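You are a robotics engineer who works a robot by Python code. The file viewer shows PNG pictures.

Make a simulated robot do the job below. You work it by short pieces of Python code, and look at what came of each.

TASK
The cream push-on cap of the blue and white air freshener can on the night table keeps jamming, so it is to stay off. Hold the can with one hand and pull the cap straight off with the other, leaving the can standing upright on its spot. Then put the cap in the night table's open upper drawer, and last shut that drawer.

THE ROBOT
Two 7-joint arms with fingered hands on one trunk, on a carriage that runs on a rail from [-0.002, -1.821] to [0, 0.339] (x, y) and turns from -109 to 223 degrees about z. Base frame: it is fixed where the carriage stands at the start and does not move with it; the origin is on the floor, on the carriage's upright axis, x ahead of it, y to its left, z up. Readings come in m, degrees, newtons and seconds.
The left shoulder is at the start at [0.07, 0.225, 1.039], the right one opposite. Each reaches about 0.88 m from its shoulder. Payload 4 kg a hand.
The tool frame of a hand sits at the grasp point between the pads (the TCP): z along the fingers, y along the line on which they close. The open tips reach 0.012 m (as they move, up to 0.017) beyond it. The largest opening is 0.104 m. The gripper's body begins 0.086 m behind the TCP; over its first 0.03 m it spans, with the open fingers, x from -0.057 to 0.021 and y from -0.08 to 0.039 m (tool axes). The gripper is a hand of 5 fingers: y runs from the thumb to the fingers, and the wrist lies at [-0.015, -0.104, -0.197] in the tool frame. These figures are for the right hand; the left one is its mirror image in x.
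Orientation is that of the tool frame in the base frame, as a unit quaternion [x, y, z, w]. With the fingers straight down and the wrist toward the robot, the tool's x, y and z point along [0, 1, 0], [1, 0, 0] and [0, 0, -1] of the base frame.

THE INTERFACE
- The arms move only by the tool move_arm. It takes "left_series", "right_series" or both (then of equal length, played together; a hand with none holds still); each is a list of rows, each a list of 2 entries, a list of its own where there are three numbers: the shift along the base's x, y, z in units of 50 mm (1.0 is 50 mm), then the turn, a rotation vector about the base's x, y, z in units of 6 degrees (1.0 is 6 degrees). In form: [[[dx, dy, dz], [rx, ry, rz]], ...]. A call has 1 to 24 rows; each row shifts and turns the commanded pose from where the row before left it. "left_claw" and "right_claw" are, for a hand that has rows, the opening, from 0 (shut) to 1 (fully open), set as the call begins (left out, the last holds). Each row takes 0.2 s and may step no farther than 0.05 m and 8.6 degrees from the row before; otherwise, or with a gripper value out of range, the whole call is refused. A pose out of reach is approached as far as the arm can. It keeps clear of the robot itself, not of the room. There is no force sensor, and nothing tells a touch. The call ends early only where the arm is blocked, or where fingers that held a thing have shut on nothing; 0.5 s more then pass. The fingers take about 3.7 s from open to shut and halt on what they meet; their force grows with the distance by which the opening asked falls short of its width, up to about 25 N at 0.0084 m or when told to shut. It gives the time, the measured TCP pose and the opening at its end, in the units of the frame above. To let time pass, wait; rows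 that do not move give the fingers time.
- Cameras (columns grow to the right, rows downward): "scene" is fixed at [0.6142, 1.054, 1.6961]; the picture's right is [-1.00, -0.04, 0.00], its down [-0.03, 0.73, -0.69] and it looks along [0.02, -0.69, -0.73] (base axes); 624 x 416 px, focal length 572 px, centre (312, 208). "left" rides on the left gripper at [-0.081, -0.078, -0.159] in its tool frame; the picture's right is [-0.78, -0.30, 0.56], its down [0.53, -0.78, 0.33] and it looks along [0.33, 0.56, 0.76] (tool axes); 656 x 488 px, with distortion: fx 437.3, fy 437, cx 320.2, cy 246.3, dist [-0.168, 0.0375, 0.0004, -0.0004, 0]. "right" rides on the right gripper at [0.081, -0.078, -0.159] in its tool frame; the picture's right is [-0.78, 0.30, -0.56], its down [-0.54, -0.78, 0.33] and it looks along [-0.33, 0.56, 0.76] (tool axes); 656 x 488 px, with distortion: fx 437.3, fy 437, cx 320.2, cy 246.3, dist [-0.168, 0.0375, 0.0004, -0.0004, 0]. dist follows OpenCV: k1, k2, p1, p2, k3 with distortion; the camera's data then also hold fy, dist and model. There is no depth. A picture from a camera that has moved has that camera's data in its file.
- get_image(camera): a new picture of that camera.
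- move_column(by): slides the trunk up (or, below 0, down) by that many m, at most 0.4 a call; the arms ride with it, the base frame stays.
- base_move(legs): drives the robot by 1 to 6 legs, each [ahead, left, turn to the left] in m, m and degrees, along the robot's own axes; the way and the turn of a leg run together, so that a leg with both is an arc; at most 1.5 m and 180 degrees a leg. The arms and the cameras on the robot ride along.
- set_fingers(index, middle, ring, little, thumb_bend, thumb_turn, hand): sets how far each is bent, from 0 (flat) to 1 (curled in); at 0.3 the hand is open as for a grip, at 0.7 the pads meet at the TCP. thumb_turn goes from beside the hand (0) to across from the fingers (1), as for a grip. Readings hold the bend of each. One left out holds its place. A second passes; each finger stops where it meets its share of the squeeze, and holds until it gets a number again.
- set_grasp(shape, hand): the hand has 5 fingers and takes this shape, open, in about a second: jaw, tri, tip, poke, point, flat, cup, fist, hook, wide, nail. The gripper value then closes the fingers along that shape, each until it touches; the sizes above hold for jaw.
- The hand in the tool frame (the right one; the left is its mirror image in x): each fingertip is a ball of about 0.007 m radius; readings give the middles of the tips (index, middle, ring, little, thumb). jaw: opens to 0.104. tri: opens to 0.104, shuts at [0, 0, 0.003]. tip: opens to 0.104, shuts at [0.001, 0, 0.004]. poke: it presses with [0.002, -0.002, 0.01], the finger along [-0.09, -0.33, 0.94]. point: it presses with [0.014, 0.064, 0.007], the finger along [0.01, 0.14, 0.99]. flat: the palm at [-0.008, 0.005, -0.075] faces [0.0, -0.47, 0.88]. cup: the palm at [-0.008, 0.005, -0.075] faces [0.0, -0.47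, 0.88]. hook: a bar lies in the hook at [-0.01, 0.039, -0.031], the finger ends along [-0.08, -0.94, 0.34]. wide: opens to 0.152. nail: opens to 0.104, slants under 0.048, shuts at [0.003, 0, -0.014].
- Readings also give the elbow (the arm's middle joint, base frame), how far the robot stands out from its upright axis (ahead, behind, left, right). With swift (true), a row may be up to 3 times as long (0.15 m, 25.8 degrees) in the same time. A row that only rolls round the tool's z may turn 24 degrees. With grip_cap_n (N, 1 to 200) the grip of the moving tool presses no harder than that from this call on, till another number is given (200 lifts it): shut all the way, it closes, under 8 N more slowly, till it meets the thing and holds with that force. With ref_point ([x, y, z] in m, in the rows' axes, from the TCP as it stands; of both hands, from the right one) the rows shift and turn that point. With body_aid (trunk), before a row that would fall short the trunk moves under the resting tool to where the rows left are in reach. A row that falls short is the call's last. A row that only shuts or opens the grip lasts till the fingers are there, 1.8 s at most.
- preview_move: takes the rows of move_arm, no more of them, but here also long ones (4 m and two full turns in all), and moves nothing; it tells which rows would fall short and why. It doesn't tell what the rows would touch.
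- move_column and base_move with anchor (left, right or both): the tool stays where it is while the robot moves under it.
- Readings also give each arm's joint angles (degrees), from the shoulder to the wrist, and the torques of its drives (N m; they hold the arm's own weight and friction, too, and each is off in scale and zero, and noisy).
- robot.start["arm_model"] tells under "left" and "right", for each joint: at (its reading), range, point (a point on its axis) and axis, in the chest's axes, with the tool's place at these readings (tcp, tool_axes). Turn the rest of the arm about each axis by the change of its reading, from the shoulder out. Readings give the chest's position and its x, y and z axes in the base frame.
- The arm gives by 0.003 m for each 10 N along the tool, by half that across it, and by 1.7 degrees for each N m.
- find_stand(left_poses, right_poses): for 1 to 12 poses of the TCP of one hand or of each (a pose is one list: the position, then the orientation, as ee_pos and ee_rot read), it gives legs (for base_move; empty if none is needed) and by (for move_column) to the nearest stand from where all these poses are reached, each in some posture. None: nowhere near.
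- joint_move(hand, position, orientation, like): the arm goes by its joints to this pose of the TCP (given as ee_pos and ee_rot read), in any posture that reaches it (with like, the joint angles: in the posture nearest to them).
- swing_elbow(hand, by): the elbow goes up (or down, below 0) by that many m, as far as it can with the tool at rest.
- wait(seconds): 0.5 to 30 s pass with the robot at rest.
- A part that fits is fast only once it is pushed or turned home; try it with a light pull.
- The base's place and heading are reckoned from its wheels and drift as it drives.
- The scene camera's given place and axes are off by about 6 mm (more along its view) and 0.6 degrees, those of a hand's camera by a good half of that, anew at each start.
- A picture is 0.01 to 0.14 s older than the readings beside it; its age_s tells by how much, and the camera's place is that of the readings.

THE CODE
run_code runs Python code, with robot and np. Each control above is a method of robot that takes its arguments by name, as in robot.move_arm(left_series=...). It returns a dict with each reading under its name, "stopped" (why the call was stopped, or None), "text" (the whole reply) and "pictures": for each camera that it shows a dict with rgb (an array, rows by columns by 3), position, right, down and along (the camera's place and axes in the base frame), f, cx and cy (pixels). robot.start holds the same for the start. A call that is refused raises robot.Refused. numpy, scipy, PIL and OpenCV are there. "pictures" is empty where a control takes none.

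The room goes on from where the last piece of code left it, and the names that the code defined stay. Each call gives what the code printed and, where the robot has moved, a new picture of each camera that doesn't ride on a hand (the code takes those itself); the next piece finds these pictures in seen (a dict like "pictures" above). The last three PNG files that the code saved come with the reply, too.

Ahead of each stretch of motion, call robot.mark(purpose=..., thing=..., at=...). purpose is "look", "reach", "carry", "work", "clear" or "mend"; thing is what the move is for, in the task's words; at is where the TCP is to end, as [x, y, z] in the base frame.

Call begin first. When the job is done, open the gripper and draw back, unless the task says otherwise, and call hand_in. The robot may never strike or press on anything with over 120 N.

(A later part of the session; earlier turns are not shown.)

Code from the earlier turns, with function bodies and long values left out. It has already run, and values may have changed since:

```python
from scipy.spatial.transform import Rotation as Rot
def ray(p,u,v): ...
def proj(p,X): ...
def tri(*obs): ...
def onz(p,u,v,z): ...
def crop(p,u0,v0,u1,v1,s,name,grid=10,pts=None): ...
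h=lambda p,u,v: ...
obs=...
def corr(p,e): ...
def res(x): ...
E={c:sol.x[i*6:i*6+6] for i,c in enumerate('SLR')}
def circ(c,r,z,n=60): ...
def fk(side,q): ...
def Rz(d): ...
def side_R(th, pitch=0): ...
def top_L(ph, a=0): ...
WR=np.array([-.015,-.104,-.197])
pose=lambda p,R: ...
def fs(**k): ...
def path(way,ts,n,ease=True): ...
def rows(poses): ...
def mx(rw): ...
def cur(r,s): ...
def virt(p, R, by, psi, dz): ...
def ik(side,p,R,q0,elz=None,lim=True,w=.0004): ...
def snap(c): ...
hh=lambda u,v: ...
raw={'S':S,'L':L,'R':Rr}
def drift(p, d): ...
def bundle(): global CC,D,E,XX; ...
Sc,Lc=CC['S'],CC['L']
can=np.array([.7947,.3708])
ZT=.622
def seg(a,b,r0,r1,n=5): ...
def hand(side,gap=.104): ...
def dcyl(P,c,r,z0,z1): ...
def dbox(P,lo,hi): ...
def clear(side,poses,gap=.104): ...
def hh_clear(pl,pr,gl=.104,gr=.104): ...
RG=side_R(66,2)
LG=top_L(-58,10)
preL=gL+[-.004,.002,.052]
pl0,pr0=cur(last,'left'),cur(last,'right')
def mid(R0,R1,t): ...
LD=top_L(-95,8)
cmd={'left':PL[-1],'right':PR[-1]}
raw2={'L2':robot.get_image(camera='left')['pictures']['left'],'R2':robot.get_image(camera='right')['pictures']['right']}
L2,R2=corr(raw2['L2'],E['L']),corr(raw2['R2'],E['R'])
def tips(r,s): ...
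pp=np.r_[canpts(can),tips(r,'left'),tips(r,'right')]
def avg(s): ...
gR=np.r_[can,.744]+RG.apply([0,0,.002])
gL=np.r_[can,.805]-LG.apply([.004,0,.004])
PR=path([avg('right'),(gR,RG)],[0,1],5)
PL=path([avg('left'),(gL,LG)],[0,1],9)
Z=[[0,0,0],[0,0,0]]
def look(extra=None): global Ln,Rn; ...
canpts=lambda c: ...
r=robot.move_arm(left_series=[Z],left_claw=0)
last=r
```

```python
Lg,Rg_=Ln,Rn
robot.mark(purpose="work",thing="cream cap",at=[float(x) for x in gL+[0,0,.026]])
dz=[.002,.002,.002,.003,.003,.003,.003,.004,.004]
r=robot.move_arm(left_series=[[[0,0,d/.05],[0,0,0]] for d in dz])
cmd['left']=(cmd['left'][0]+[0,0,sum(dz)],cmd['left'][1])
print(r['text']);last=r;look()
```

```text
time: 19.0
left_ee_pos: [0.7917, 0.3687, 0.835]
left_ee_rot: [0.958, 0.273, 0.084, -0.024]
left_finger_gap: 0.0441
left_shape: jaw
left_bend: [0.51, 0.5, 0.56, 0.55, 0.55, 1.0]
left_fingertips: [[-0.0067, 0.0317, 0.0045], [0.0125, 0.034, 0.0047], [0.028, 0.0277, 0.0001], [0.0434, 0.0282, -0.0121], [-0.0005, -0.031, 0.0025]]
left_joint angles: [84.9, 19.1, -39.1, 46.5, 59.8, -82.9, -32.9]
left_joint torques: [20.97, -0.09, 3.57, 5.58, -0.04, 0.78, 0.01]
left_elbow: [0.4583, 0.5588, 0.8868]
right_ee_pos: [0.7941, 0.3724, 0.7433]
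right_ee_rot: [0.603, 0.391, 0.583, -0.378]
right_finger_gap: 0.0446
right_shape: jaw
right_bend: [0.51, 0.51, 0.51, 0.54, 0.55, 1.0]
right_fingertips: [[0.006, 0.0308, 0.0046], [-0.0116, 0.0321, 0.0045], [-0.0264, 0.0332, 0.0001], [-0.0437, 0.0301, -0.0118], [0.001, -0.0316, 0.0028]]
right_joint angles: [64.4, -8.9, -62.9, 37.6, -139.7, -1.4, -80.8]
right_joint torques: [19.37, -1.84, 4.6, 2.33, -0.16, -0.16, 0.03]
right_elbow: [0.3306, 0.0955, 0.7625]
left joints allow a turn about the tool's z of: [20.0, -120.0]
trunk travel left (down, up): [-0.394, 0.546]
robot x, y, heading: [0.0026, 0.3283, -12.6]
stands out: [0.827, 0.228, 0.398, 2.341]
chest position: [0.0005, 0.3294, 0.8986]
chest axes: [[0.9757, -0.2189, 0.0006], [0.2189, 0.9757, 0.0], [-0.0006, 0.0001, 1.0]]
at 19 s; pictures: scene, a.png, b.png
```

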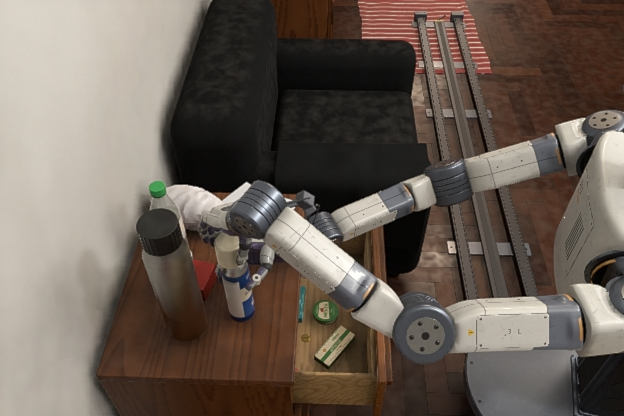

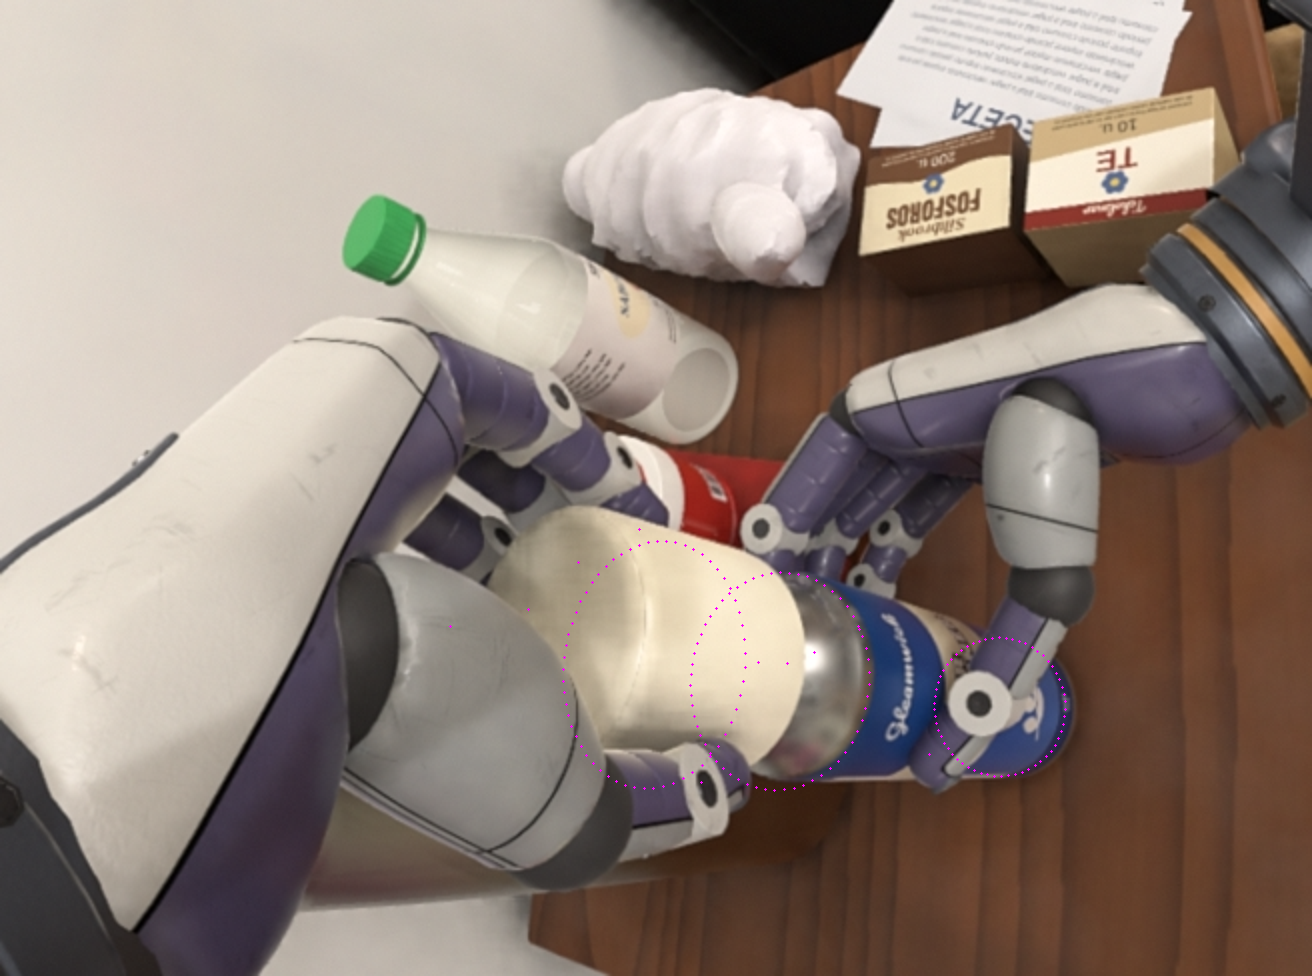

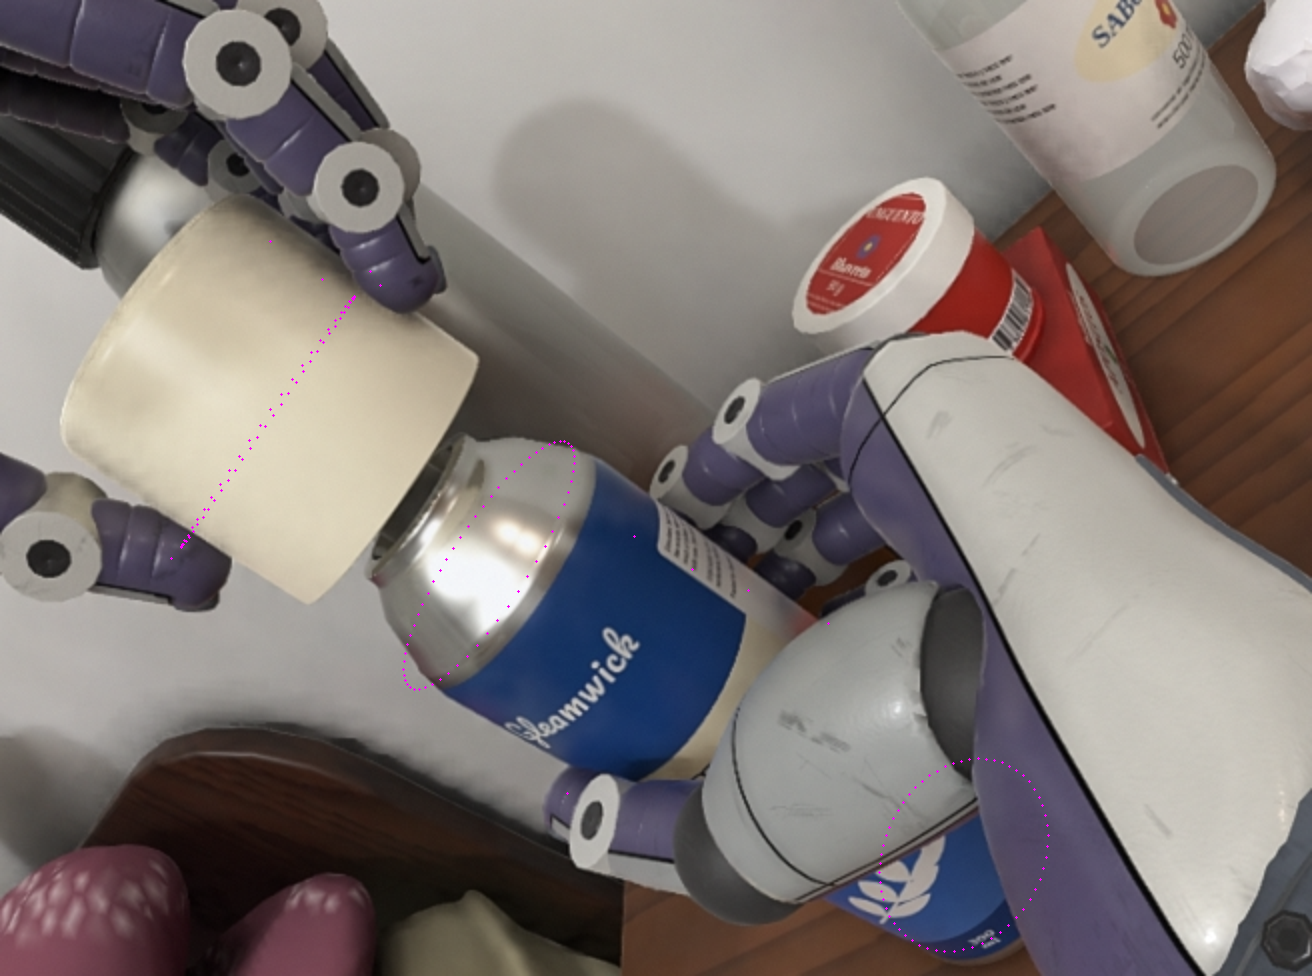

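```python
R1c=CC['R1'];L1c=CC['L1']
print('coinA',tri((Sc,353,293.3),(R1c,*hh(264,918))),'coinB',tri((Sc,353,313.7),(R1c,*hh(145,894))))
print('menta',tri((Sc,325.3,310.5),(R1c,*hh(179,751))),onz(R1c,*hh(113,751),.463))
print('para',onz(R1c,*hh(323,851),.441),onz(R1c,*hh(355,781),.441),'ant',XX['ant1'].round(4))
print('wall',onz(R1c,*hh(10,935),.441),onz(R1c,*hh(240,968),.441),onz(Sc,363.5,254,.441),onz(Sc,367,372,.441))
print('front top inner-left',tri((Sc,378.7,381.3),(Lc,452.5,319.5),(L1c,645,208)))
print('front top outer-left',tri((Sc,385.8,381.3),(Lc,457,328.5)))
print('handle top outer-left',tri((Sc,392.3,381),(Lc,482,337)))
def ony(p,u,v,y):
    o,d=ray(p,u,v);return (o+d*(y-o[1])/d[1]).round(4)
print('upper front bottom',ony(L1c,637,268,.508),ony(L1c,647,274,.508))
print('lower front',ony(L1c,532.5,184,.508),ony(L1c,539.5,190,.508),ony(L1c,554,233,.508),'lower bar',ony(L1c,560,197,.49),ony(L1c,561,202,.49))
print('carcass',ony(L1c,501,111,.51),ony(L1c,491,121,.528),ony(L1c,556,270,.528))
print('chair',onz(Sc,*hh(835,535),.03),[onz(Sc,*hh(868,338),z) for z in(.55,.6)],'platform',[onz(Sc,*hh(1052,575),z) for z in(.2,.25,.3)])
```

```text
coinA (array([0.5371, 0.1889, 0.4404]), [np.float64(0.0007), np.float64(0.0007)]) coinB (array([0.5376, 0.2518, 0.4407]), [np.float64(0.0009), np.float64(0.0009)])
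menta (array([0.6093, 0.2571, 0.4595]), [np.float64(0.0002), np.float64(0.0002)]) [0.6003 0.2884 0.463 ]
para [0.577  0.1657 0.441 ] [0.6187 0.1569 0.441 ] ant [0.5716 0.2992 0.4646]
wall [0.5051 0.3083 0.441 ] [0.5093 0.1954 0.441 ] [0.507  0.0565 0.441 ] [0.5074 0.4117 0.441 ]
front top inner-left (array([0.4959, 0.5084, 0.5903]), [np.float64(0.0008), np.float64(0.0006), np.float64(0.0005)])
front top outer-left (array([0.482 , 0.5086, 0.5918]), [np.float64(0.0004), np.float64(0.0004)])
handle top outer-left (array([0.4648, 0.4907, 0.559 ]), [np.float64(0.0003), np.float64(0.0003)])
upper front bottom [0.4953 0.508  0.408 ] [0.4807 0.508  0.417 ]
lower front [0.6773 0.508  0.4056] [0.6642 0.508  0.4031] [0.6654 0.508  0.2284] lower bar [0.6472 0.49   0.3729] [0.6481 0.49   0.354 ]
carcass [0.6788 0.51   0.5891] [0.6738 0.528  0.5964] [0.6699 0.528  0.039 ]
chair [ 0.2782 -0.2174  0.03  ] [array([ 0.3033, -0.182 ,  0.55  ]), array([ 0.3169, -0.1278,  0.6   ])] platform [array([-0.0236, -0.0209,  0.2   ]), array([-0.0022,  0.0152,  0.25  ]), array([0.0192, 0.0512, 0.3   ])]
at 19 s; pictures: none, as the robot has not moved
```

```python
capT=LG.inv().apply(np.r_[can+[.001,-.0015],.7825]-np.array([.7900,.3684,.8087]))  # centre of the cap's rim in the tool frame
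capA=LG.inv().apply([0,0,1.]);print(capT,capA)
spot=np.array([.560,.214,.4425])
for ph in (-85,-90,-95,-100):
    for a in (6,8,10):
        R_=top_L(ph,a);print(ph,a,clear('left',[(spot-R_.apply(capT),R_)],.05))
def palm_R(yaw,pitch): # right hand palm down, tool z 'pitch' below level
    return Rz(yaw)*Rot.from_euler('y',-(90-pitch),degrees=True)*Rot.from_matrix(np.array([[0,1,0],[1,0,0],[0,0,-1]]).T)
LD=top_L(-92,9);pD=spot-LD.apply(capT);print(pD)
RP=palm_R(3,42);tipT=np.array([-.011,.053,.004])
waitR=np.array([.435,.11,.50])-RP.apply(tipT)
upL=cmd['left'][0]+[0,0,.04]
PA=path([cmd['left'],(upL,LG)],[0,1],4)
backR=gR-RG.apply([0,0,.055])+[0,0,.004]
PRb=[cmd['right']]*4+path([cmd['right'],(backR,RG),(np.array([.62,.20,.765]),mid(RG,RP,.3)),(np.array([.43,.11,.72]),mid(RG,RP,.8))],[0,.28,.62,1],16)
PLb=path([(upL,LG),(np.array([.74,.385,.878]),mid(LG,LD,.1)),(np.array([.64,.36,.85]),mid(LG,LD,.5)),(np.array([.575,.27,.76]),mid(LG,LD,.9))],[0,.4,.72,1],20)
print(mx(rows(PLb)),mx(rows(PRb)))
print('B',clear('left',PLb,.05),clear('right',PRb,.09),hh_clear(PLb,PRb,.05,.09))
hovL=pD+[0,0,.045]
PRc=path([PRb[-1],(np.array([.385,.105,.62]),mid(RG,RP,.95)),(waitR,RP)],[0,.4,1],12)
PLc=path([PLb[-1],(pD+[.006,.006,.17],LD),(hovL,LD)],[0,.45,1],12)
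print(mx(rows(PLc)),mx(rows(PRc)))
print('C',clear('left',PLc,.05),clear('right',PRc,.09),hh_clear(PLc,PRc,.05,.09),hh_clear([(pD,LD)],[PRc[-1]],.05,.09))
sel=[0,6,9,12,15,17,20]
endR=np.array([.657,.2,.50])-RP.apply(tipT)
lw=[cmd['left']]+[PLb[i] for i in sel]+[PLc[i] for i in(3,6,9,12)]+[(pD,LD),(pD+[0,0,.2],LD),(pD+[-.05,.2,.3],LD)]
rw=[cmd['right']]+[PRb[i] for i in sel]+[PRc[i] for i in(3,6,9,12)]+[PRc[-1],PRc[-1],(endR,RP)]
print(robot.preview_move(left_series=rows(lw),right_series=rows(rw))['text'])
```

```text
[0.00068054 0.0022573  0.02672417] [ 0.17364818  0.         -0.98480775]
-85 6 {'front': 0.019, 'fwall': 0.013, 'bar': 0.04}
-85 8 {'front': 0.013, 'fwall': 0.008, 'bar': 0.036}
-85 10 {'front': 0.008, 'fwall': 0.003, 'bar': 0.031}
-90 6 {'front': 0.017, 'fwall': 0.014, 'bar': 0.04}
-90 8 {'front': 0.018, 'fwall': 0.01, 'bar': 0.037}
-90 10 {'front': 0.013, 'fwall': 0.006, 'bar': 0.032}
-95 6 {'front': 0.012, 'fwall': 0.012, 'bar': 0.038}
-95 8 {'front': 0.013, 'fwall': 0.009, 'bar': 0.035}
-95 10 {'front': 0.014, 'fwall': 0.005, 'bar': 0.031}
-100 6 {'table': 0.055, 'front': 0.009, 'fwall': 0.01, 'bar': 0.036}
-100 8 {'front': 0.008, 'fwall': 0.007, 'bar': 0.033}
-100 10 {'front': 0.008, 'fwall': 0.003, 'bar': 0.029}
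[0.555229   0.21642528 0.4687887 ]
(np.float64(0.0256), np.float64(2.98)) (np.float64(0.0523), np.float64(8.54))
B {'can': 0.023, 'flask': 0.025} {'can': 0.01, 'flask': 0.026, 'red': 0.032, 'jar': 0.051, 'bunny': 0.039, 'tea': 0.024} 0.094
(np.float64(0.0271), np.float64(0.76)) (np.float64(0.0268), np.float64(3.22))
C {'front': 0.019, 'fwall': 0.013, 'bar': 0.041} {'front': 0.038, 'fwall': 0.053, 'bar': 0.027} 0.102 0.095
right hand would fall short: row 7, 8, 9, 10, 11, 12, 13, 14 (row 7: joint 4, 5 at its end (1 is at the shoulder); short by 0.006 m and 1.0 degrees; another posture of the arm reaches the last pose; with body_aid the robot looks for a place from which the rows are in reach)
left fingertips at the last pose, as now bent (base frame): [[0.499, 0.384, 0.764], [0.516, 0.382, 0.767], [0.532, 0.388, 0.774], [0.545, 0.386, 0.788], [0.506, 0.447, 0.766]]
right fingertips at the last pose, as now bent (base frame): [[0.641, 0.216, 0.482], [0.642, 0.199, 0.483], [0.641, 0.182, 0.486], [0.631, 0.166, 0.492], [0.598, 0.208, 0.436]]
at 19 s; pictures: scene
```

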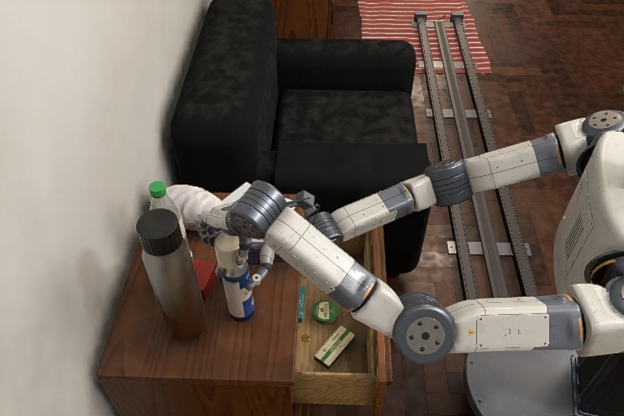

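```python
LD=top_L(-90,7);pD=spot-LD.apply(capT)
def palm_R2(yaw,pitch,roll): # roll about the hand's long axis, thumb side up
    return palm_R(yaw,pitch)*Rot.from_rotvec(np.radians(roll)*np.array([0,.6,.8]))
for yaw in (0,15,30):
  for pitch in (45,60):
    for roll in (0,25):
        RP=palm_R2(yaw,pitch,roll)
        waitR=np.array([.44,.10,.505])-RP.apply(tipT);cR=np.array([.475,.16,.505])-RP.apply(tipT);endR=np.array([.665,.16,.505])-RP.apply(tipT)
        rw=[cmd['right'],(backR,RG),(np.array([.62,.17,.755]),mid(RG,RP,.3)),(np.array([.50,.07,.70]),mid(RG,RP,.6)),(np.array([.41,.06,.62]),mid(RG,RP,.85)),(waitR,RP),(cR,RP),(endR,RP)]
        print(yaw,pitch,roll,round(np.degrees((RP*RG.inv()).magnitude())),robot.preview_move(right_series=rows(rw))['text'].split('\n')[0][:150])
```

```text
0 45 0 90 right hand would fall short: row 5, 6, 7 (row 5: joint 5, 7 at its end (1 is at the shoulder); short by 0.119 m and 11.0 degrees; another posture of t
0 45 25 67 right hand would fall short: row 6, 7 (row 6: joint 5, 7 at its end (1 is at the shoulder); short by 0.059 m and 1.0 degrees; another posture of the a
0 60 0 88 right hand would fall short: row 5, 6, 7 (row 5: joint 5, 7 at its end (1 is at the shoulder); short by 0.099 m and 9.0 degrees; another posture of th
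0 60 25 67 right hand would fall short: row 5, 6, 7 (row 5: joint 5, 7 at its end (1 is at the shoulder); short by 0.033 m and 3.0 degrees; another posture of th
15 45 0 89 right hand would fall short: row 5, 6, 7 (row 5: joint 5, 7 at its end (1 is at the shoulder); short by 0.021 m and 2.0 degrees; another posture of th
15 45 25 64 every row is in reach
15 60 0 89 right hand would fall short: row 6, 7 (row 6: joint 5, 7 at its end (1 is at the shoulder); short by 0.07 m and 1.0 degrees; another posture of the ar
15 60 25 65 every row is in reach
30 45 0 89 every row is in reach
30 45 25 64 every row is in reach
30 60 0 91 every row is in reach
30 60 25 67 every row is in reach
at 19 s; pictures: scene
```

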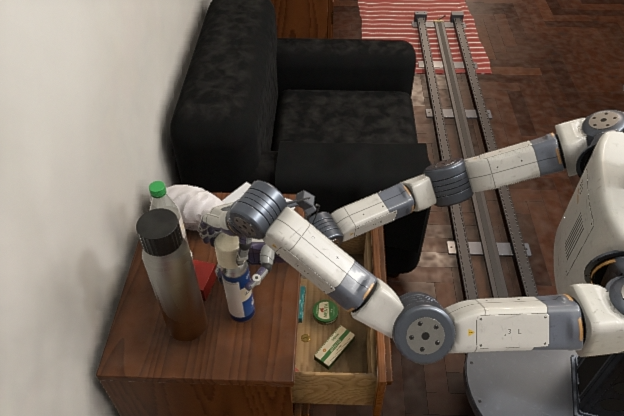

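```python
def push_R(yaw,pitch,roll): return Rz(yaw)*Rot.from_euler('x',roll,degrees=True)*palm_R(0,pitch)
CHp=np.array(last['chest position']);CHR=Rot.from_matrix(np.array(last['chest axes']).T)
for yaw in (0,6):
  for pitch in (50,60):
    for roll in (30,45,60):
        RP=push_R(yaw,pitch,roll)
        waitR=np.array([.44,.08,.505])-RP.apply(tipT);cR=np.array([.475,.17,.505])-RP.apply(tipT);endR=np.array([.665,.17,.505])-RP.apply(tipT)
        rw=[cmd['right'],(backR,RG),(np.array([.62,.17,.755]),mid(RG,RP,.3)),(np.array([.50,.08,.70]),mid(RG,RP,.6)),(np.array([.41,.07,.62]),mid(RG,RP,.85)),(waitR,RP),(cR,RP),(endR,RP)]
        print(yaw,pitch,roll,round(np.degrees((RP*RG.inv()).magnitude())),(waitR+RP.apply(WR)).round(2),robot.preview_move(right_series=rows(rw))['text'].split('\n')[0][:130])
```

```text
0 50 30 60 [0.19 0.05 0.55] every row is in reach
0 50 45 46 [0.19 0.04 0.54] every row is in reach
0 50 60 32 [0.19 0.03 0.53] every row is in reach
0 60 30 59 [0.2  0.03 0.59] every row is in reach
0 60 45 44 [0.2  0.01 0.57] every row is in reach
0 60 60 29 [ 0.2  -0.    0.55] every row is in reach
6 50 30 59 [0.2  0.02 0.55] every row is in reach
6 50 45 44 [0.2  0.01 0.54] every row is in reach
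6 50 60 30 [0.2  0.01 0.53] every row is in reach
6 60 30 58 [0.21 0.   0.59] every row is in reach
6 60 45 43 [ 0.21 -0.01  0.57] every row is in reach
6 60 60 28 [ 0.21 -0.03  0.55] every row is in reach
at 19 s; pictures: scene
```

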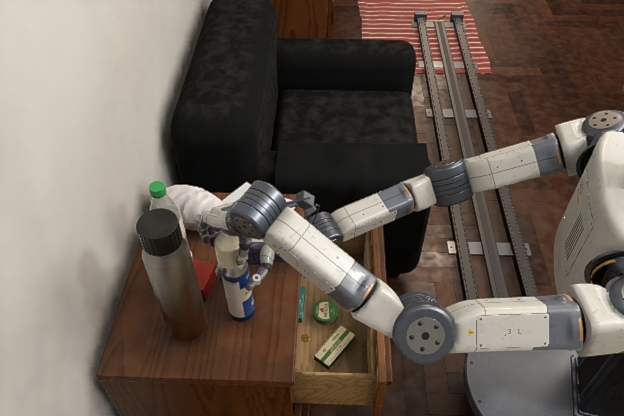

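```python
RP=push_R(0,55,50)
waitR=np.array([.44,.12,.49])-RP.apply(tipT);endR=np.array([.657,.2,.49])-RP.apply(tipT)
print(waitR)
PRall=path([cmd['right'],(backR,RG),(np.array([.64,.20,.757]),mid(RG,RP,.25)),(np.array([.47,.115,.71]),mid(RG,RP,.6)),(np.array([.39,.115,.60]),mid(RG,RP,.88)),(waitR,RP)],[0,.17,.38,.58,.76,1],27)
PRall=[cmd['right']]*5+PRall
hovL=pD+[0,0,.045]
PLall=path([(upL,LG),(np.array([.745,.38,.876]),mid(LG,LD,.08)),(np.array([.65,.345,.84]),mid(LG,LD,.5)),(np.array([.575,.25,.74]),mid(LG,LD,.92)),(pD+[.006,.004,.17],LD),(hovL,LD)],[0,.25,.48,.68,.82,1],32)
print(len(PLall),len(PRall),mx(rows(PLall)),mx(rows(PRall)))
print(clear('left',PLall,.05),clear('right',PRall,.095),hh_clear(PLall,PRall,.05,.09),hh_clear([(pD,LD)],[PRall[-1]],.05,.09))
sel=[0,5,8,11,14,17,20,23,26,29,32]
lw=[cmd['left']]+[PLall[i] for i in sel]+[(pD,LD),(pD+[0,0,.2],LD),(pD+[-.05,.2,.3],LD)]
rw=[cmd['right']]+[PRall[i] for i in sel]+[PRall[-1],PRall[-1],(endR,RP)]
print(robot.preview_move(left_series=rows(lw),right_series=rows(rw))['text'])
for i in range(0,33,2): print(i,PLall[i][0].round(3),PRall[i][0].round(3),round(np.degrees((PLall[i][1]*LD.inv()).magnitude()),1),round(np.degrees((PRall[i][1]*RG.inv()).magnitude()),1))
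```

```text
[0.39429064 0.14784804 0.4809922 ]
33 33 (np.float64(0.0346), np.float64(3.04)) (np.float64(0.0514), np.float64(3.3))
{'can': 0.023, 'flask': 0.026, 'front': 0.024, 'fwall': 0.017, 'bar': 0.045} {'can': 0.012, 'flask': 0.025, 'red': 0.032, 'jar': 0.05, 'bunny': 0.036, 'tea': 0.021, 'front': 0.032, 'fwall': 0.047, 'bar': 0.017, 'swr': 0.056} 0.089 0.09
every row is in reach
left fingertips at the last pose, as now bent (base frame): [[0.501, 0.384, 0.765], [0.518, 0.382, 0.767], [0.534, 0.389, 0.773], [0.547, 0.387, 0.787], [0.505, 0.447, 0.767]]
right fingertips at the last pose, as now bent (base frame): [[0.638, 0.22, 0.493], [0.639, 0.208, 0.481], [0.638, 0.195, 0.471], [0.628, 0.179, 0.464], [0.586, 0.244, 0.467]]
0 [0.791 0.368 0.874] [0.796 0.373 0.744] 32.1 0.0
2 [0.788 0.373 0.875] [0.796 0.373 0.744] 31.9 0.0
4 [0.781 0.377 0.875] [0.796 0.373 0.744] 31.7 0.0
6 [0.771 0.379 0.876] [0.795 0.369 0.745] 31.4 0.0
8 [0.757 0.38  0.876] [0.791 0.356 0.746] 30.7 0.3
10 [0.739 0.38  0.876] [0.78  0.335 0.749] 28.8 0.4
12 [0.71  0.372 0.868] [0.758 0.302 0.752] 25.3 1.1
14 [0.675 0.358 0.854] [0.704 0.25  0.755] 20.4 4.8
16 [0.642 0.339 0.834] [0.636 0.197 0.757] 14.5 10.3
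18 [0.607 0.3   0.8  ] [0.554 0.147 0.743] 8.6 16.5
20 [0.58  0.259 0.755] [0.477 0.115 0.714] 3.8 23.1
22 [0.569 0.236 0.708] [0.422 0.115 0.667] 1.1 29.5
24 [0.563 0.222 0.656] [0.391 0.115 0.608] 0.1 34.4
26 [0.56  0.219 0.611] [0.39  0.118 0.565] 0.1 37.0
28 [0.558 0.217 0.572] [0.391 0.128 0.529] 0.1 38.2
30 [0.556 0.216 0.539] [0.392 0.138 0.501] 0.0 39.0
32 [0.556 0.216 0.514] [0.394 0.148 0.481] 0.0 39.8
at 19 s; pictures: scene
```

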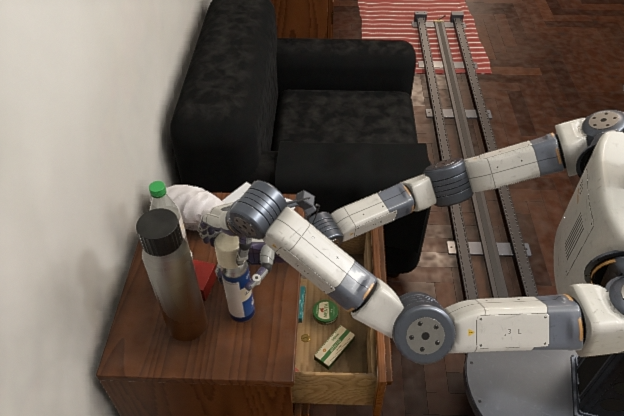

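```python
overL=pD+[.006,.004,.19]
PR2=[cmd['right']]*4+path([cmd['right'],(backR,RG),(np.array([.64,.20,.757]),mid(RG,RP,.25)),(np.array([.47,.115,.71]),mid(RG,RP,.6)),(np.array([.392,.115,.625]),mid(RG,RP,.85))],[0,.24,.5,.76,1],20)
PL2=path([(upL,LG),(np.array([.745,.375,.875]),mid(LG,LD,.08)),(np.array([.65,.335,.84]),mid(LG,LD,.5)),(np.array([.578,.25,.745]),mid(LG,LD,.92)),(overL,LD)],[0,.32,.6,.84,1],24)
print(mx(rows(PL2)),mx(rows(PR2)),clear('left',PL2,.05),clear('right',PR2,.095),hh_clear(PL2,PR2,.05,.09))
assert mx(rows(PR2))[0]<.0499 and mx(rows(PL2))[0]<.0499
robot.mark(purpose="work",thing="cream cap",at=[float(x) for x in upL])
r=robot.move_arm(left_series=rows(PA));cmd['left']=PA[-1];print(r['stopped'],r['left_ee_pos'],r['left_finger_gap'])
if r['stopped'] is None and abs(r['left_ee_pos'][2]-upL[2])<.004:
    robot.mark(purpose="carry",thing="cream cap",at=[float(x) for x in pD])
    r=robot.move_arm(left_series=rows(PL2),right_series=rows(PR2),right_claw=.88)
    cmd={'left':PL2[-1],'right':PR2[-1]}
print(r['text']);last=r;look(circ(spot,.028,.441))
```

```text
(np.float64(0.0328), np.float64(3.35)) (np.float64(0.053), np.float64(3.42)) {'can': 0.023, 'flask': 0.026} {'can': 0.012, 'flask': 0.025, 'red': 0.032, 'jar': 0.05, 'bunny': 0.034, 'tea': 0.02, 'front': 0.043, 'bar': 0.056} 0.089
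Traceback (most recent call last):
  File "code24", line 6, in <module>
    assert mx(rows(PR2))[0]<.0499 and mx(rows(PL2))[0]<.0499
           ^^^^^^^^^^^^^^^^^^^^^^^^^^^^^^^^^^^^^^^^^^^^^^^^^
AssertionError
at 19 s; pictures: none, as the robot has not moved
```

```python
PR2=[cmd['right']]*4+path([cmd['right'],(backR,RG),(np.array([.64,.20,.76]),mid(RG,RP,.25)),(np.array([.47,.115,.71]),mid(RG,RP,.6)),(np.array([.415,.115,.655]),mid(RG,RP,.78))],[0,.22,.53,.83,1],20)
print(mx(rows(PL2)),mx(rows(PR2)),clear('left',PL2,.05),clear('right',PR2,.095),hh_clear(PL2,PR2,.05,.09))
assert mx(rows(PR2))[0]<.0499 and mx(rows(PL2))[0]<.0499 and hh_clear(PL2,PR2,.05,.09)>.05
robot.mark(purpose="work",thing="cream cap",at=[float(x) for x in upL])
r=robot.move_arm(left_series=rows(PA));cmd['left']=PA[-1];print(r['stopped'],r['left_ee_pos'],r['left_finger_gap'])
if r['stopped'] is None and abs(r['left_ee_pos'][2]-upL[2])<.004:
    robot.mark(purpose="carry",thing="cream cap",at=[float(x) for x in pD])
    r=robot.move_arm(left_series=rows(PL2),right_series=rows(PR2),right_claw=.88)
    cmd={'left':PL2[-1],'right':PR2[-1]}
print(r['text']);last=r;look(circ(spot,.028,.441))
```

```text
(np.float64(0.0328), np.float64(3.35)) (np.float64(0.0448), np.float64(2.88)) {'can': 0.023, 'flask': 0.026} {'can': 0.012, 'flask': 0.025, 'red': 0.032, 'jar': 0.049, 'bunny': 0.034, 'tea': 0.021, 'front': 0.049} 0.086
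None [0.7919, 0.3696, 0.8754] 0.0431
time: 26.4
left_ee_pos: [0.5622, 0.2205, 0.6612]
left_ee_rot: [0.998, 0.0, 0.062, -0.001]
left_finger_gap: 0.0431
left_shape: jaw
left_bend: [0.51, 0.5, 0.55, 0.55, 0.55, 1.0]
left_fingertips: [[-0.0067, 0.0317, 0.0045], [0.0114, 0.0337, 0.004], [0.028, 0.0277, 0.0001], [0.0434, 0.0282, -0.0121], [-0.0001, -0.031, 0.0031]]
left_joint angles: [53.9, 19.7, -44.5, 92.8, 64.3, -81.7, -28.0]
left_joint torques: [16.94, -0.57, 5.52, 4.98, -0.02, 0.72, -0.01]
left_elbow: [0.4064, 0.5723, 0.7206]
right_ee_pos: [0.4158, 0.1149, 0.6528]
right_ee_rot: [0.687, 0.496, 0.506, -0.158]
right_finger_gap: 0.093
right_shape: jaw
right_bend: [0.35, 0.34, 0.35, 0.36, 0.33, 0.98]
right_fingertips: [[0.0065, 0.0524, 0.0041], [-0.0096, 0.0532, 0.0046], [-0.0279, 0.0531, -0.0001], [-0.0425, 0.0527, -0.0158], [0.0007, -0.0541, 0.0026]]
right_joint angles: [-16.0, 32.1, -9.0, 133.4, -147.8, 28.0, -122.9]
right_joint torques: [5.91, 6.1, 4.93, 5.66, 0.03, -1.06, 0.13]
right_elbow: [-0.081, -0.0653, 0.618]
left joints allow a turn about the tool's z of: [150.0, -110.0]
right joints allow a turn about the tool's z of: [80.0, -110.0]
trunk travel left (down, up): [-0.394, 0.546]
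robot x, y, heading: [0.0026, 0.3283, -12.6]
stands out: [0.639, 0.228, 0.404, 2.341]
chest position: [0.001, 0.3293, 0.899]
chest axes: [[0.9757, -0.2189, 0.0], [0.2189, 0.9757, 0.0], [0.0, 0.0, 1.0]]
at 26 s; pictures: scene, a.png, b.png
```

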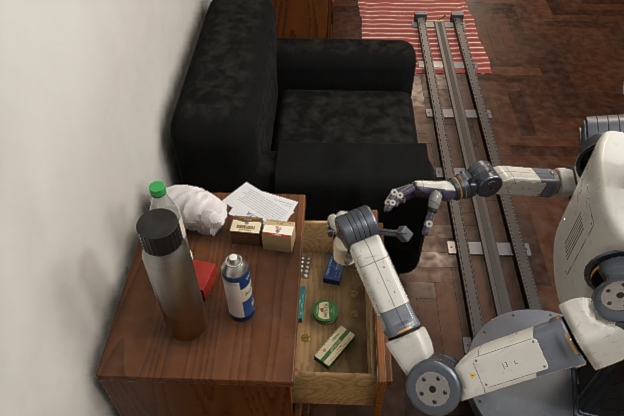

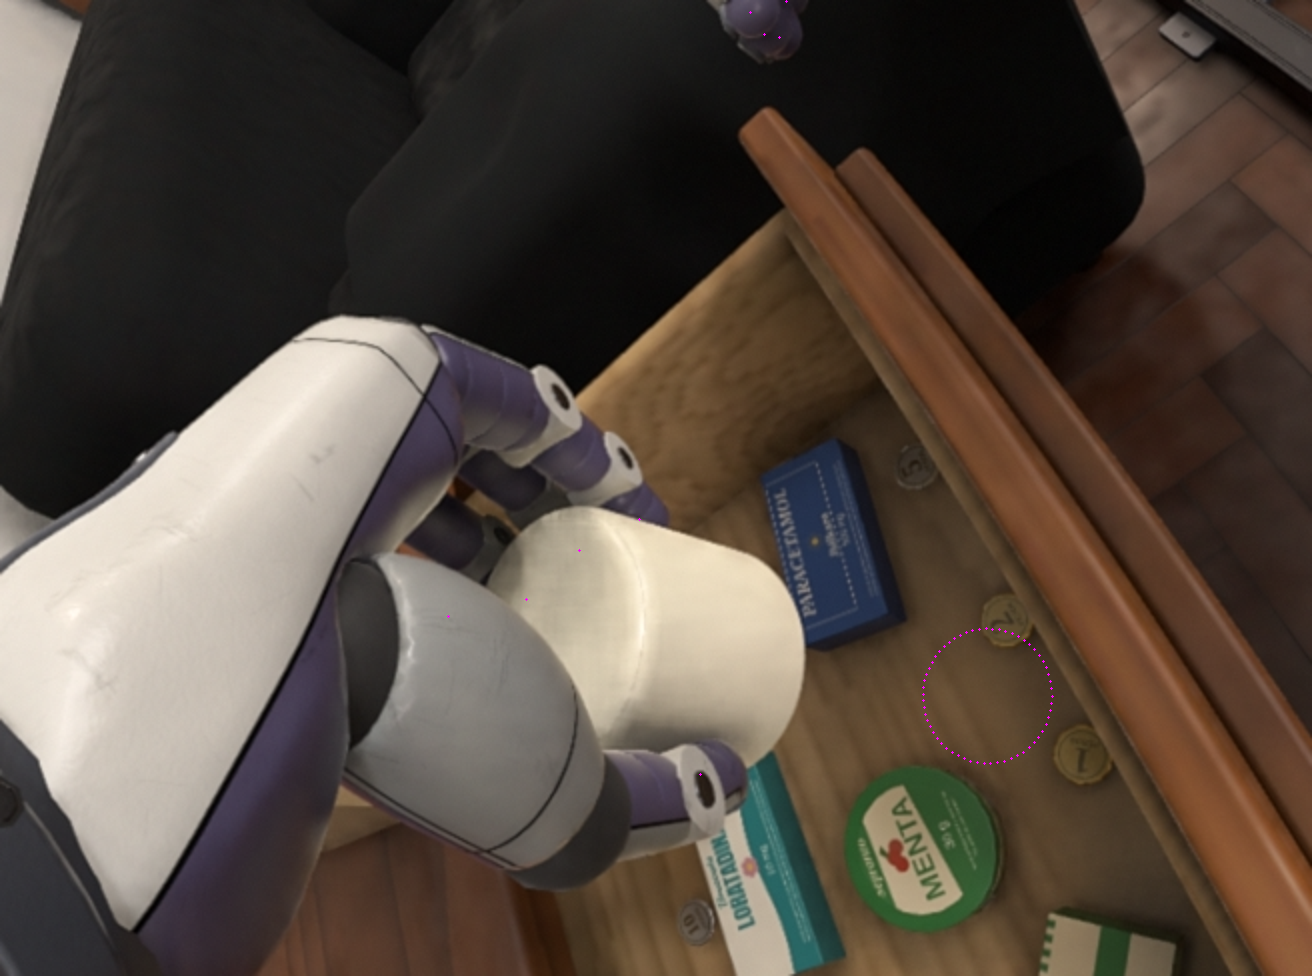

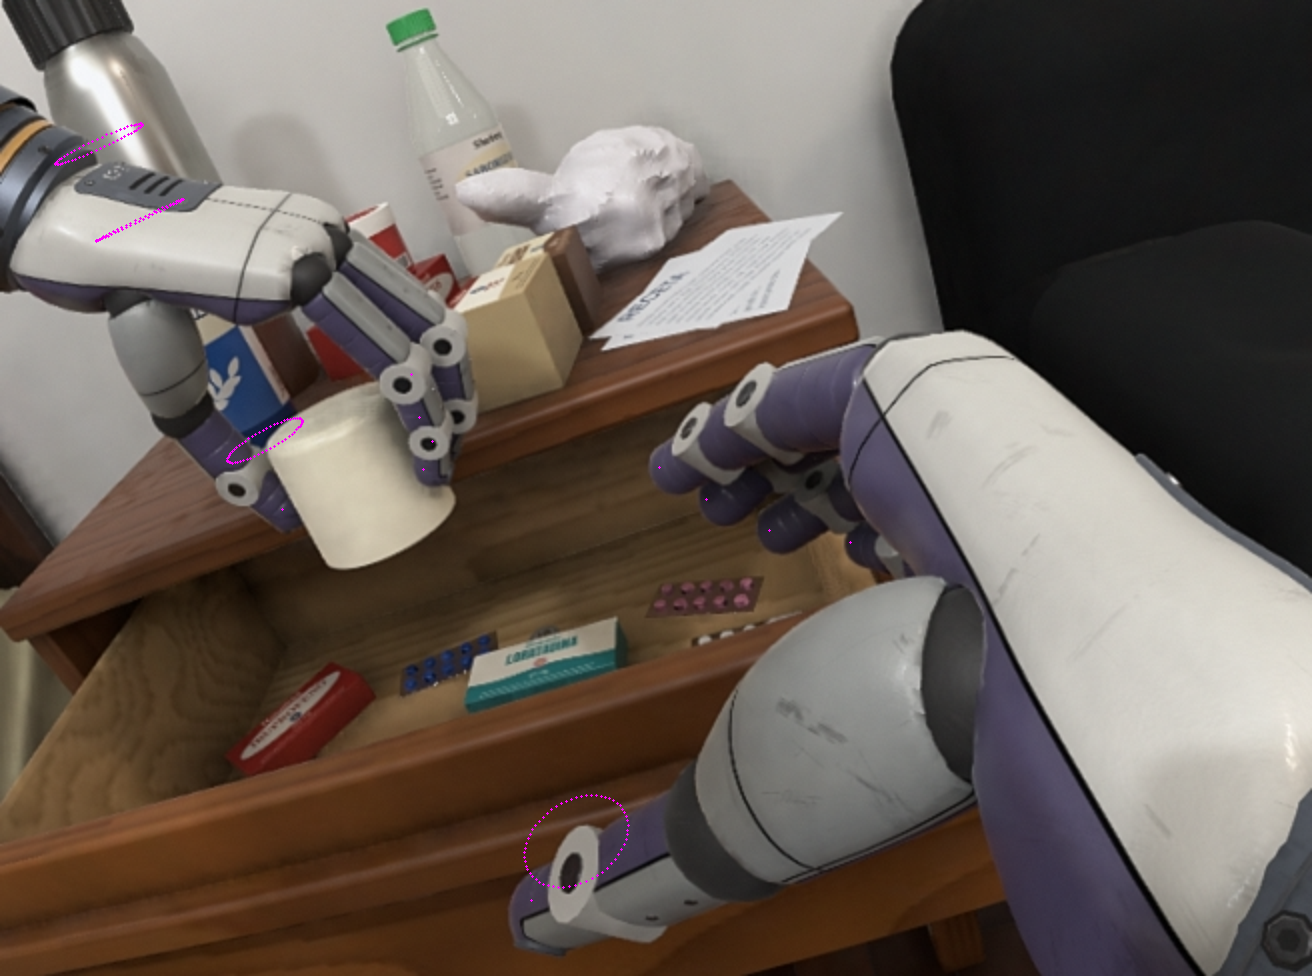

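```python
raw['L3']=robot.get_image(camera='left')['pictures']['left']
raw['L2']=raw2['L2']
obs['coinA']={'S':(353,293.3),'R1':hh(264,918),'L3':hh(1008,620)}
obs['coinB']={'S':(353,313.7),'R1':hh(145,894),'L3':hh(1082,755)}
obs['pdot']['L3']=hh(815,541);obs['menta']['L3']=hh(895,855);obs['coin5']['L3']=hh(917,467)
obs['fosf']['L2']=hh(962,207);obs['pap1']
bundle()
for n in ('coinA','coinB','coin5','coin','pdot','menta','teaBR'): print(n,XX[n].round(4))
p,R=cur(last,'left')
def cappts(p,R):
    M=R*LG.inv();c=p+R.apply(capT)
    return np.r_[M.apply(circ([0,0],.028,0))+c,M.apply(circ([0,0],.027,.049))+c]
crop(Ln,200,200,600,488,3,'a.png',grid=0,pts=np.r_[cappts(p,R),circ(spot,.028,.441)])
crop(Rn,80,150,280,320,5,'b.png',grid=0,pts=cappts(p,R))
```

```text
cost 13.224390845622358 204 drift [0.0009 0.0002] -0.03
S [0.3 2.3 0.6] [-0.47 -0.04 -0.01]
L [-0.4  1.1 -1.8] [-0.05 -0.07  0.32]
R [-0.9  0.1  1.1] [0.01 0.24 0.31]
coinA [0.537  0.1903 0.4398]
coinB [0.5377 0.253  0.441 ]
coin5 [0.5366 0.1066 0.4415]
coin [0.6585 0.3273 0.4415]
pdot [0.5908 0.1182 0.4627]
menta [0.6192 0.2571 0.4618]
teaBR [0.6887 0.1536 0.6214]
at 26 s; pictures: a.png, b.png
```

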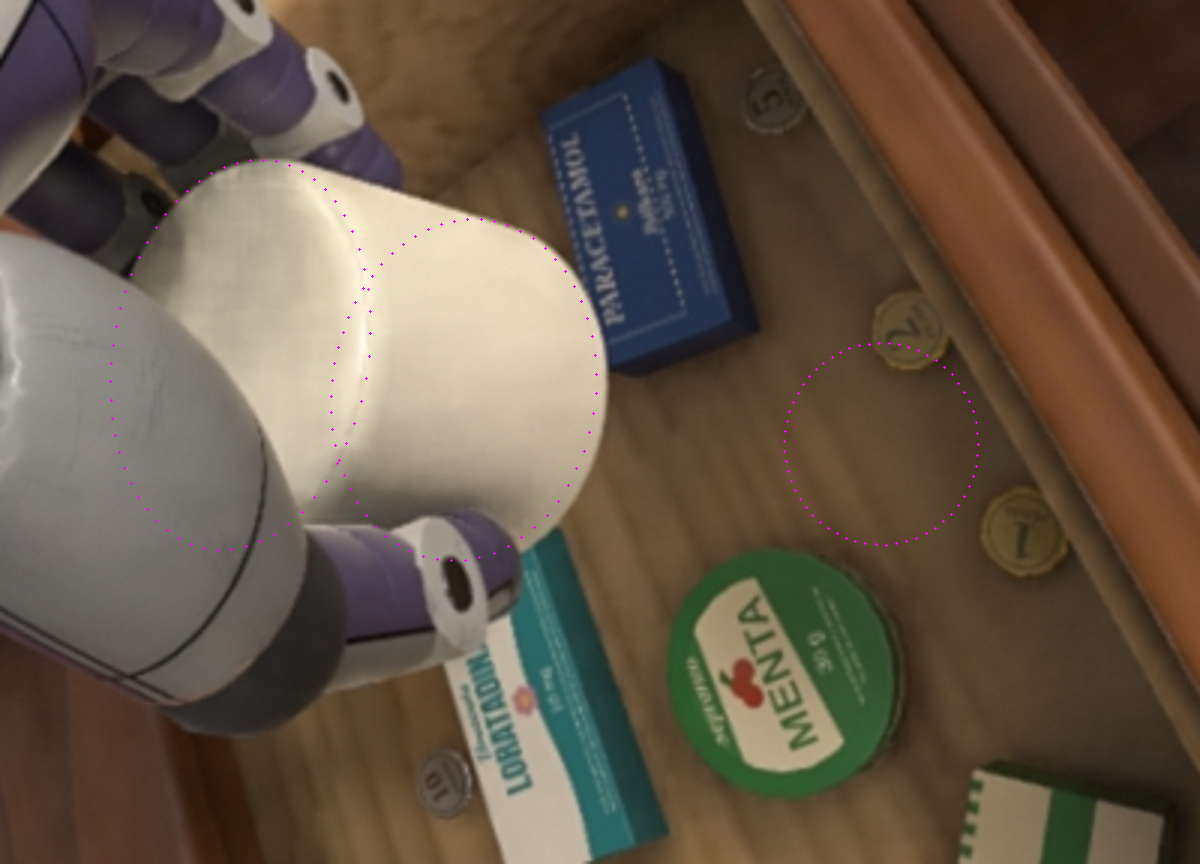

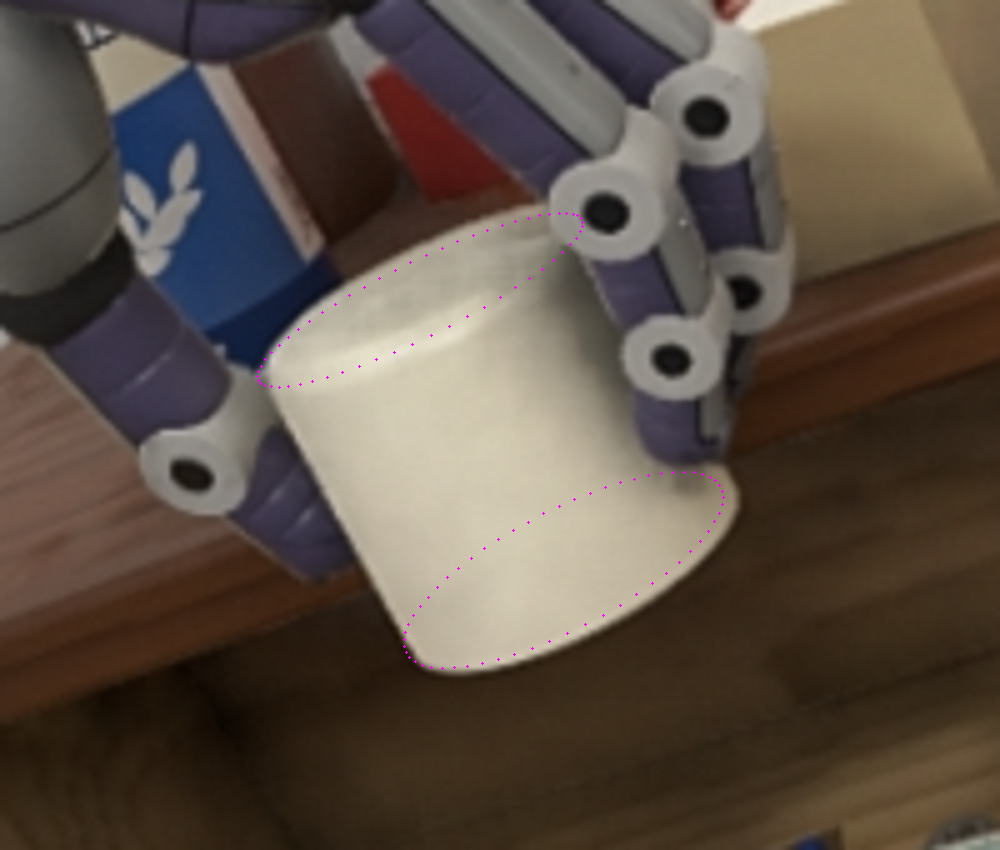

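```python
spot=np.array([.561,.215,.442]);pD=spot-LD.apply(capT)
PL3=path([avg('left'),(pD+[.002,0,.05],LD),(pD+[0,0,.01],LD),(pD,LD)],[0,.5,.78,1],13)
PR3=path([avg('right'),(np.array([.388,.12,.585]),mid(RG,RP,.9)),(waitR,RP)],[0,.45,1],13)
print(mx(rows(PL3)),mx(rows(PR3)),clear('left',PL3,.05),clear('right',PR3,.095),hh_clear(PL3,PR3,.05,.09))
t=robot.preview_move(left_series=rows(PL3),right_series=rows(PR3))['text'];print(t)
assert t.startswith('every')
robot.mark(purpose="carry",thing="cream cap",at=[float(x) for x in pD])
r=robot.move_arm(left_series=rows(PL3),right_series=rows(PR3))
cmd={'left':PL3[-1],'right':PR3[-1]}
print(r['text']);last=r;print(pD);look(circ(spot,.028,.439))
```

```text
(np.float64(0.0247), np.float64(0.0)) (np.float64(0.0175), np.float64(0.95)) {'table': 0.059, 'front': 0.016, 'fwall': 0.014, 'bar': 0.038} {'front': 0.032, 'fwall': 0.047, 'bar': 0.018, 'swr': 0.059} 0.092
every row is in reach
left fingertips at the last pose, as now bent (base frame): [[0.551, 0.185, 0.463], [0.568, 0.183, 0.466], [0.585, 0.19, 0.472], [0.598, 0.188, 0.485], [0.557, 0.248, 0.465]]
right fingertips at the last pose, as now bent (base frame): [[0.438, 0.131, 0.502], [0.439, 0.12, 0.49], [0.437, 0.107, 0.479], [0.427, 0.087, 0.475], [0.351, 0.173, 0.459]]
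time: 29.3
left_ee_pos: [0.5568, 0.2162, 0.467]
left_ee_rot: [0.998, 0.0, 0.062, -0.001]
left_finger_gap: 0.0435
left_shape: jaw
left_bend: [0.51, 0.49, 0.55, 0.55, 0.55, 1.0]
left_fingertips: [[-0.0067, 0.0317, 0.0045], [0.0114, 0.0337, 0.004], [0.0274, 0.0275, 0.0001], [0.0434, 0.0282, -0.0121], [-0.0001, -0.031, 0.0031]]
left_joint angles: [39.3, 17.8, -50.0, 79.4, 57.8, -61.7, -42.0]
left_joint torques: [15.5, -1.16, 4.74, 6.53, 0.11, 0.69, -0.01]
left_elbow: [0.3513, 0.5734, 0.6518]
right_ee_pos: [0.3944, 0.1473, 0.4803]
right_ee_rot: [0.7, 0.522, 0.478, -0.094]
right_finger_gap: 0.093
right_shape: jaw
right_bend: [0.35, 0.34, 0.35, 0.36, 0.33, 0.98]
right_fingertips: [[0.0065, 0.0524, 0.0041], [-0.0096, 0.0532, 0.0046], [-0.0279, 0.0531, -0.0001], [-0.0425, 0.0527, -0.0158], [0.0007, -0.0541, 0.0026]]
right_joint angles: [-22.8, 23.2, -19.7, 111.2, -151.7, 3.1, -144.6]
right_joint torques: [3.69, 3.31, 3.37, 6.42, -0.07, -1.14, 0.14]
right_elbow: [-0.1113, -0.0056, 0.6003]
left joints allow a turn about the tool's z of: [100.0, -100.0]
right joints allow a turn about the tool's z of: [30.0, -80.0]
trunk travel left (down, up): [-0.394, 0.546]
robot x, y, heading: [0.0026, 0.3283, -12.6]
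stands out: [0.639, 0.228, 0.395, 2.341]
chest position: [0.001, 0.3294, 0.8985]
chest axes: [[0.9757, -0.2189, 0.0], [0.2189, 0.9757, -0.0001], [0.0, 0.0001, 1.0]]
[0.55706768 0.2172573  0.46844204]
at 29 s; pictures: scene, a.png, b.png
```

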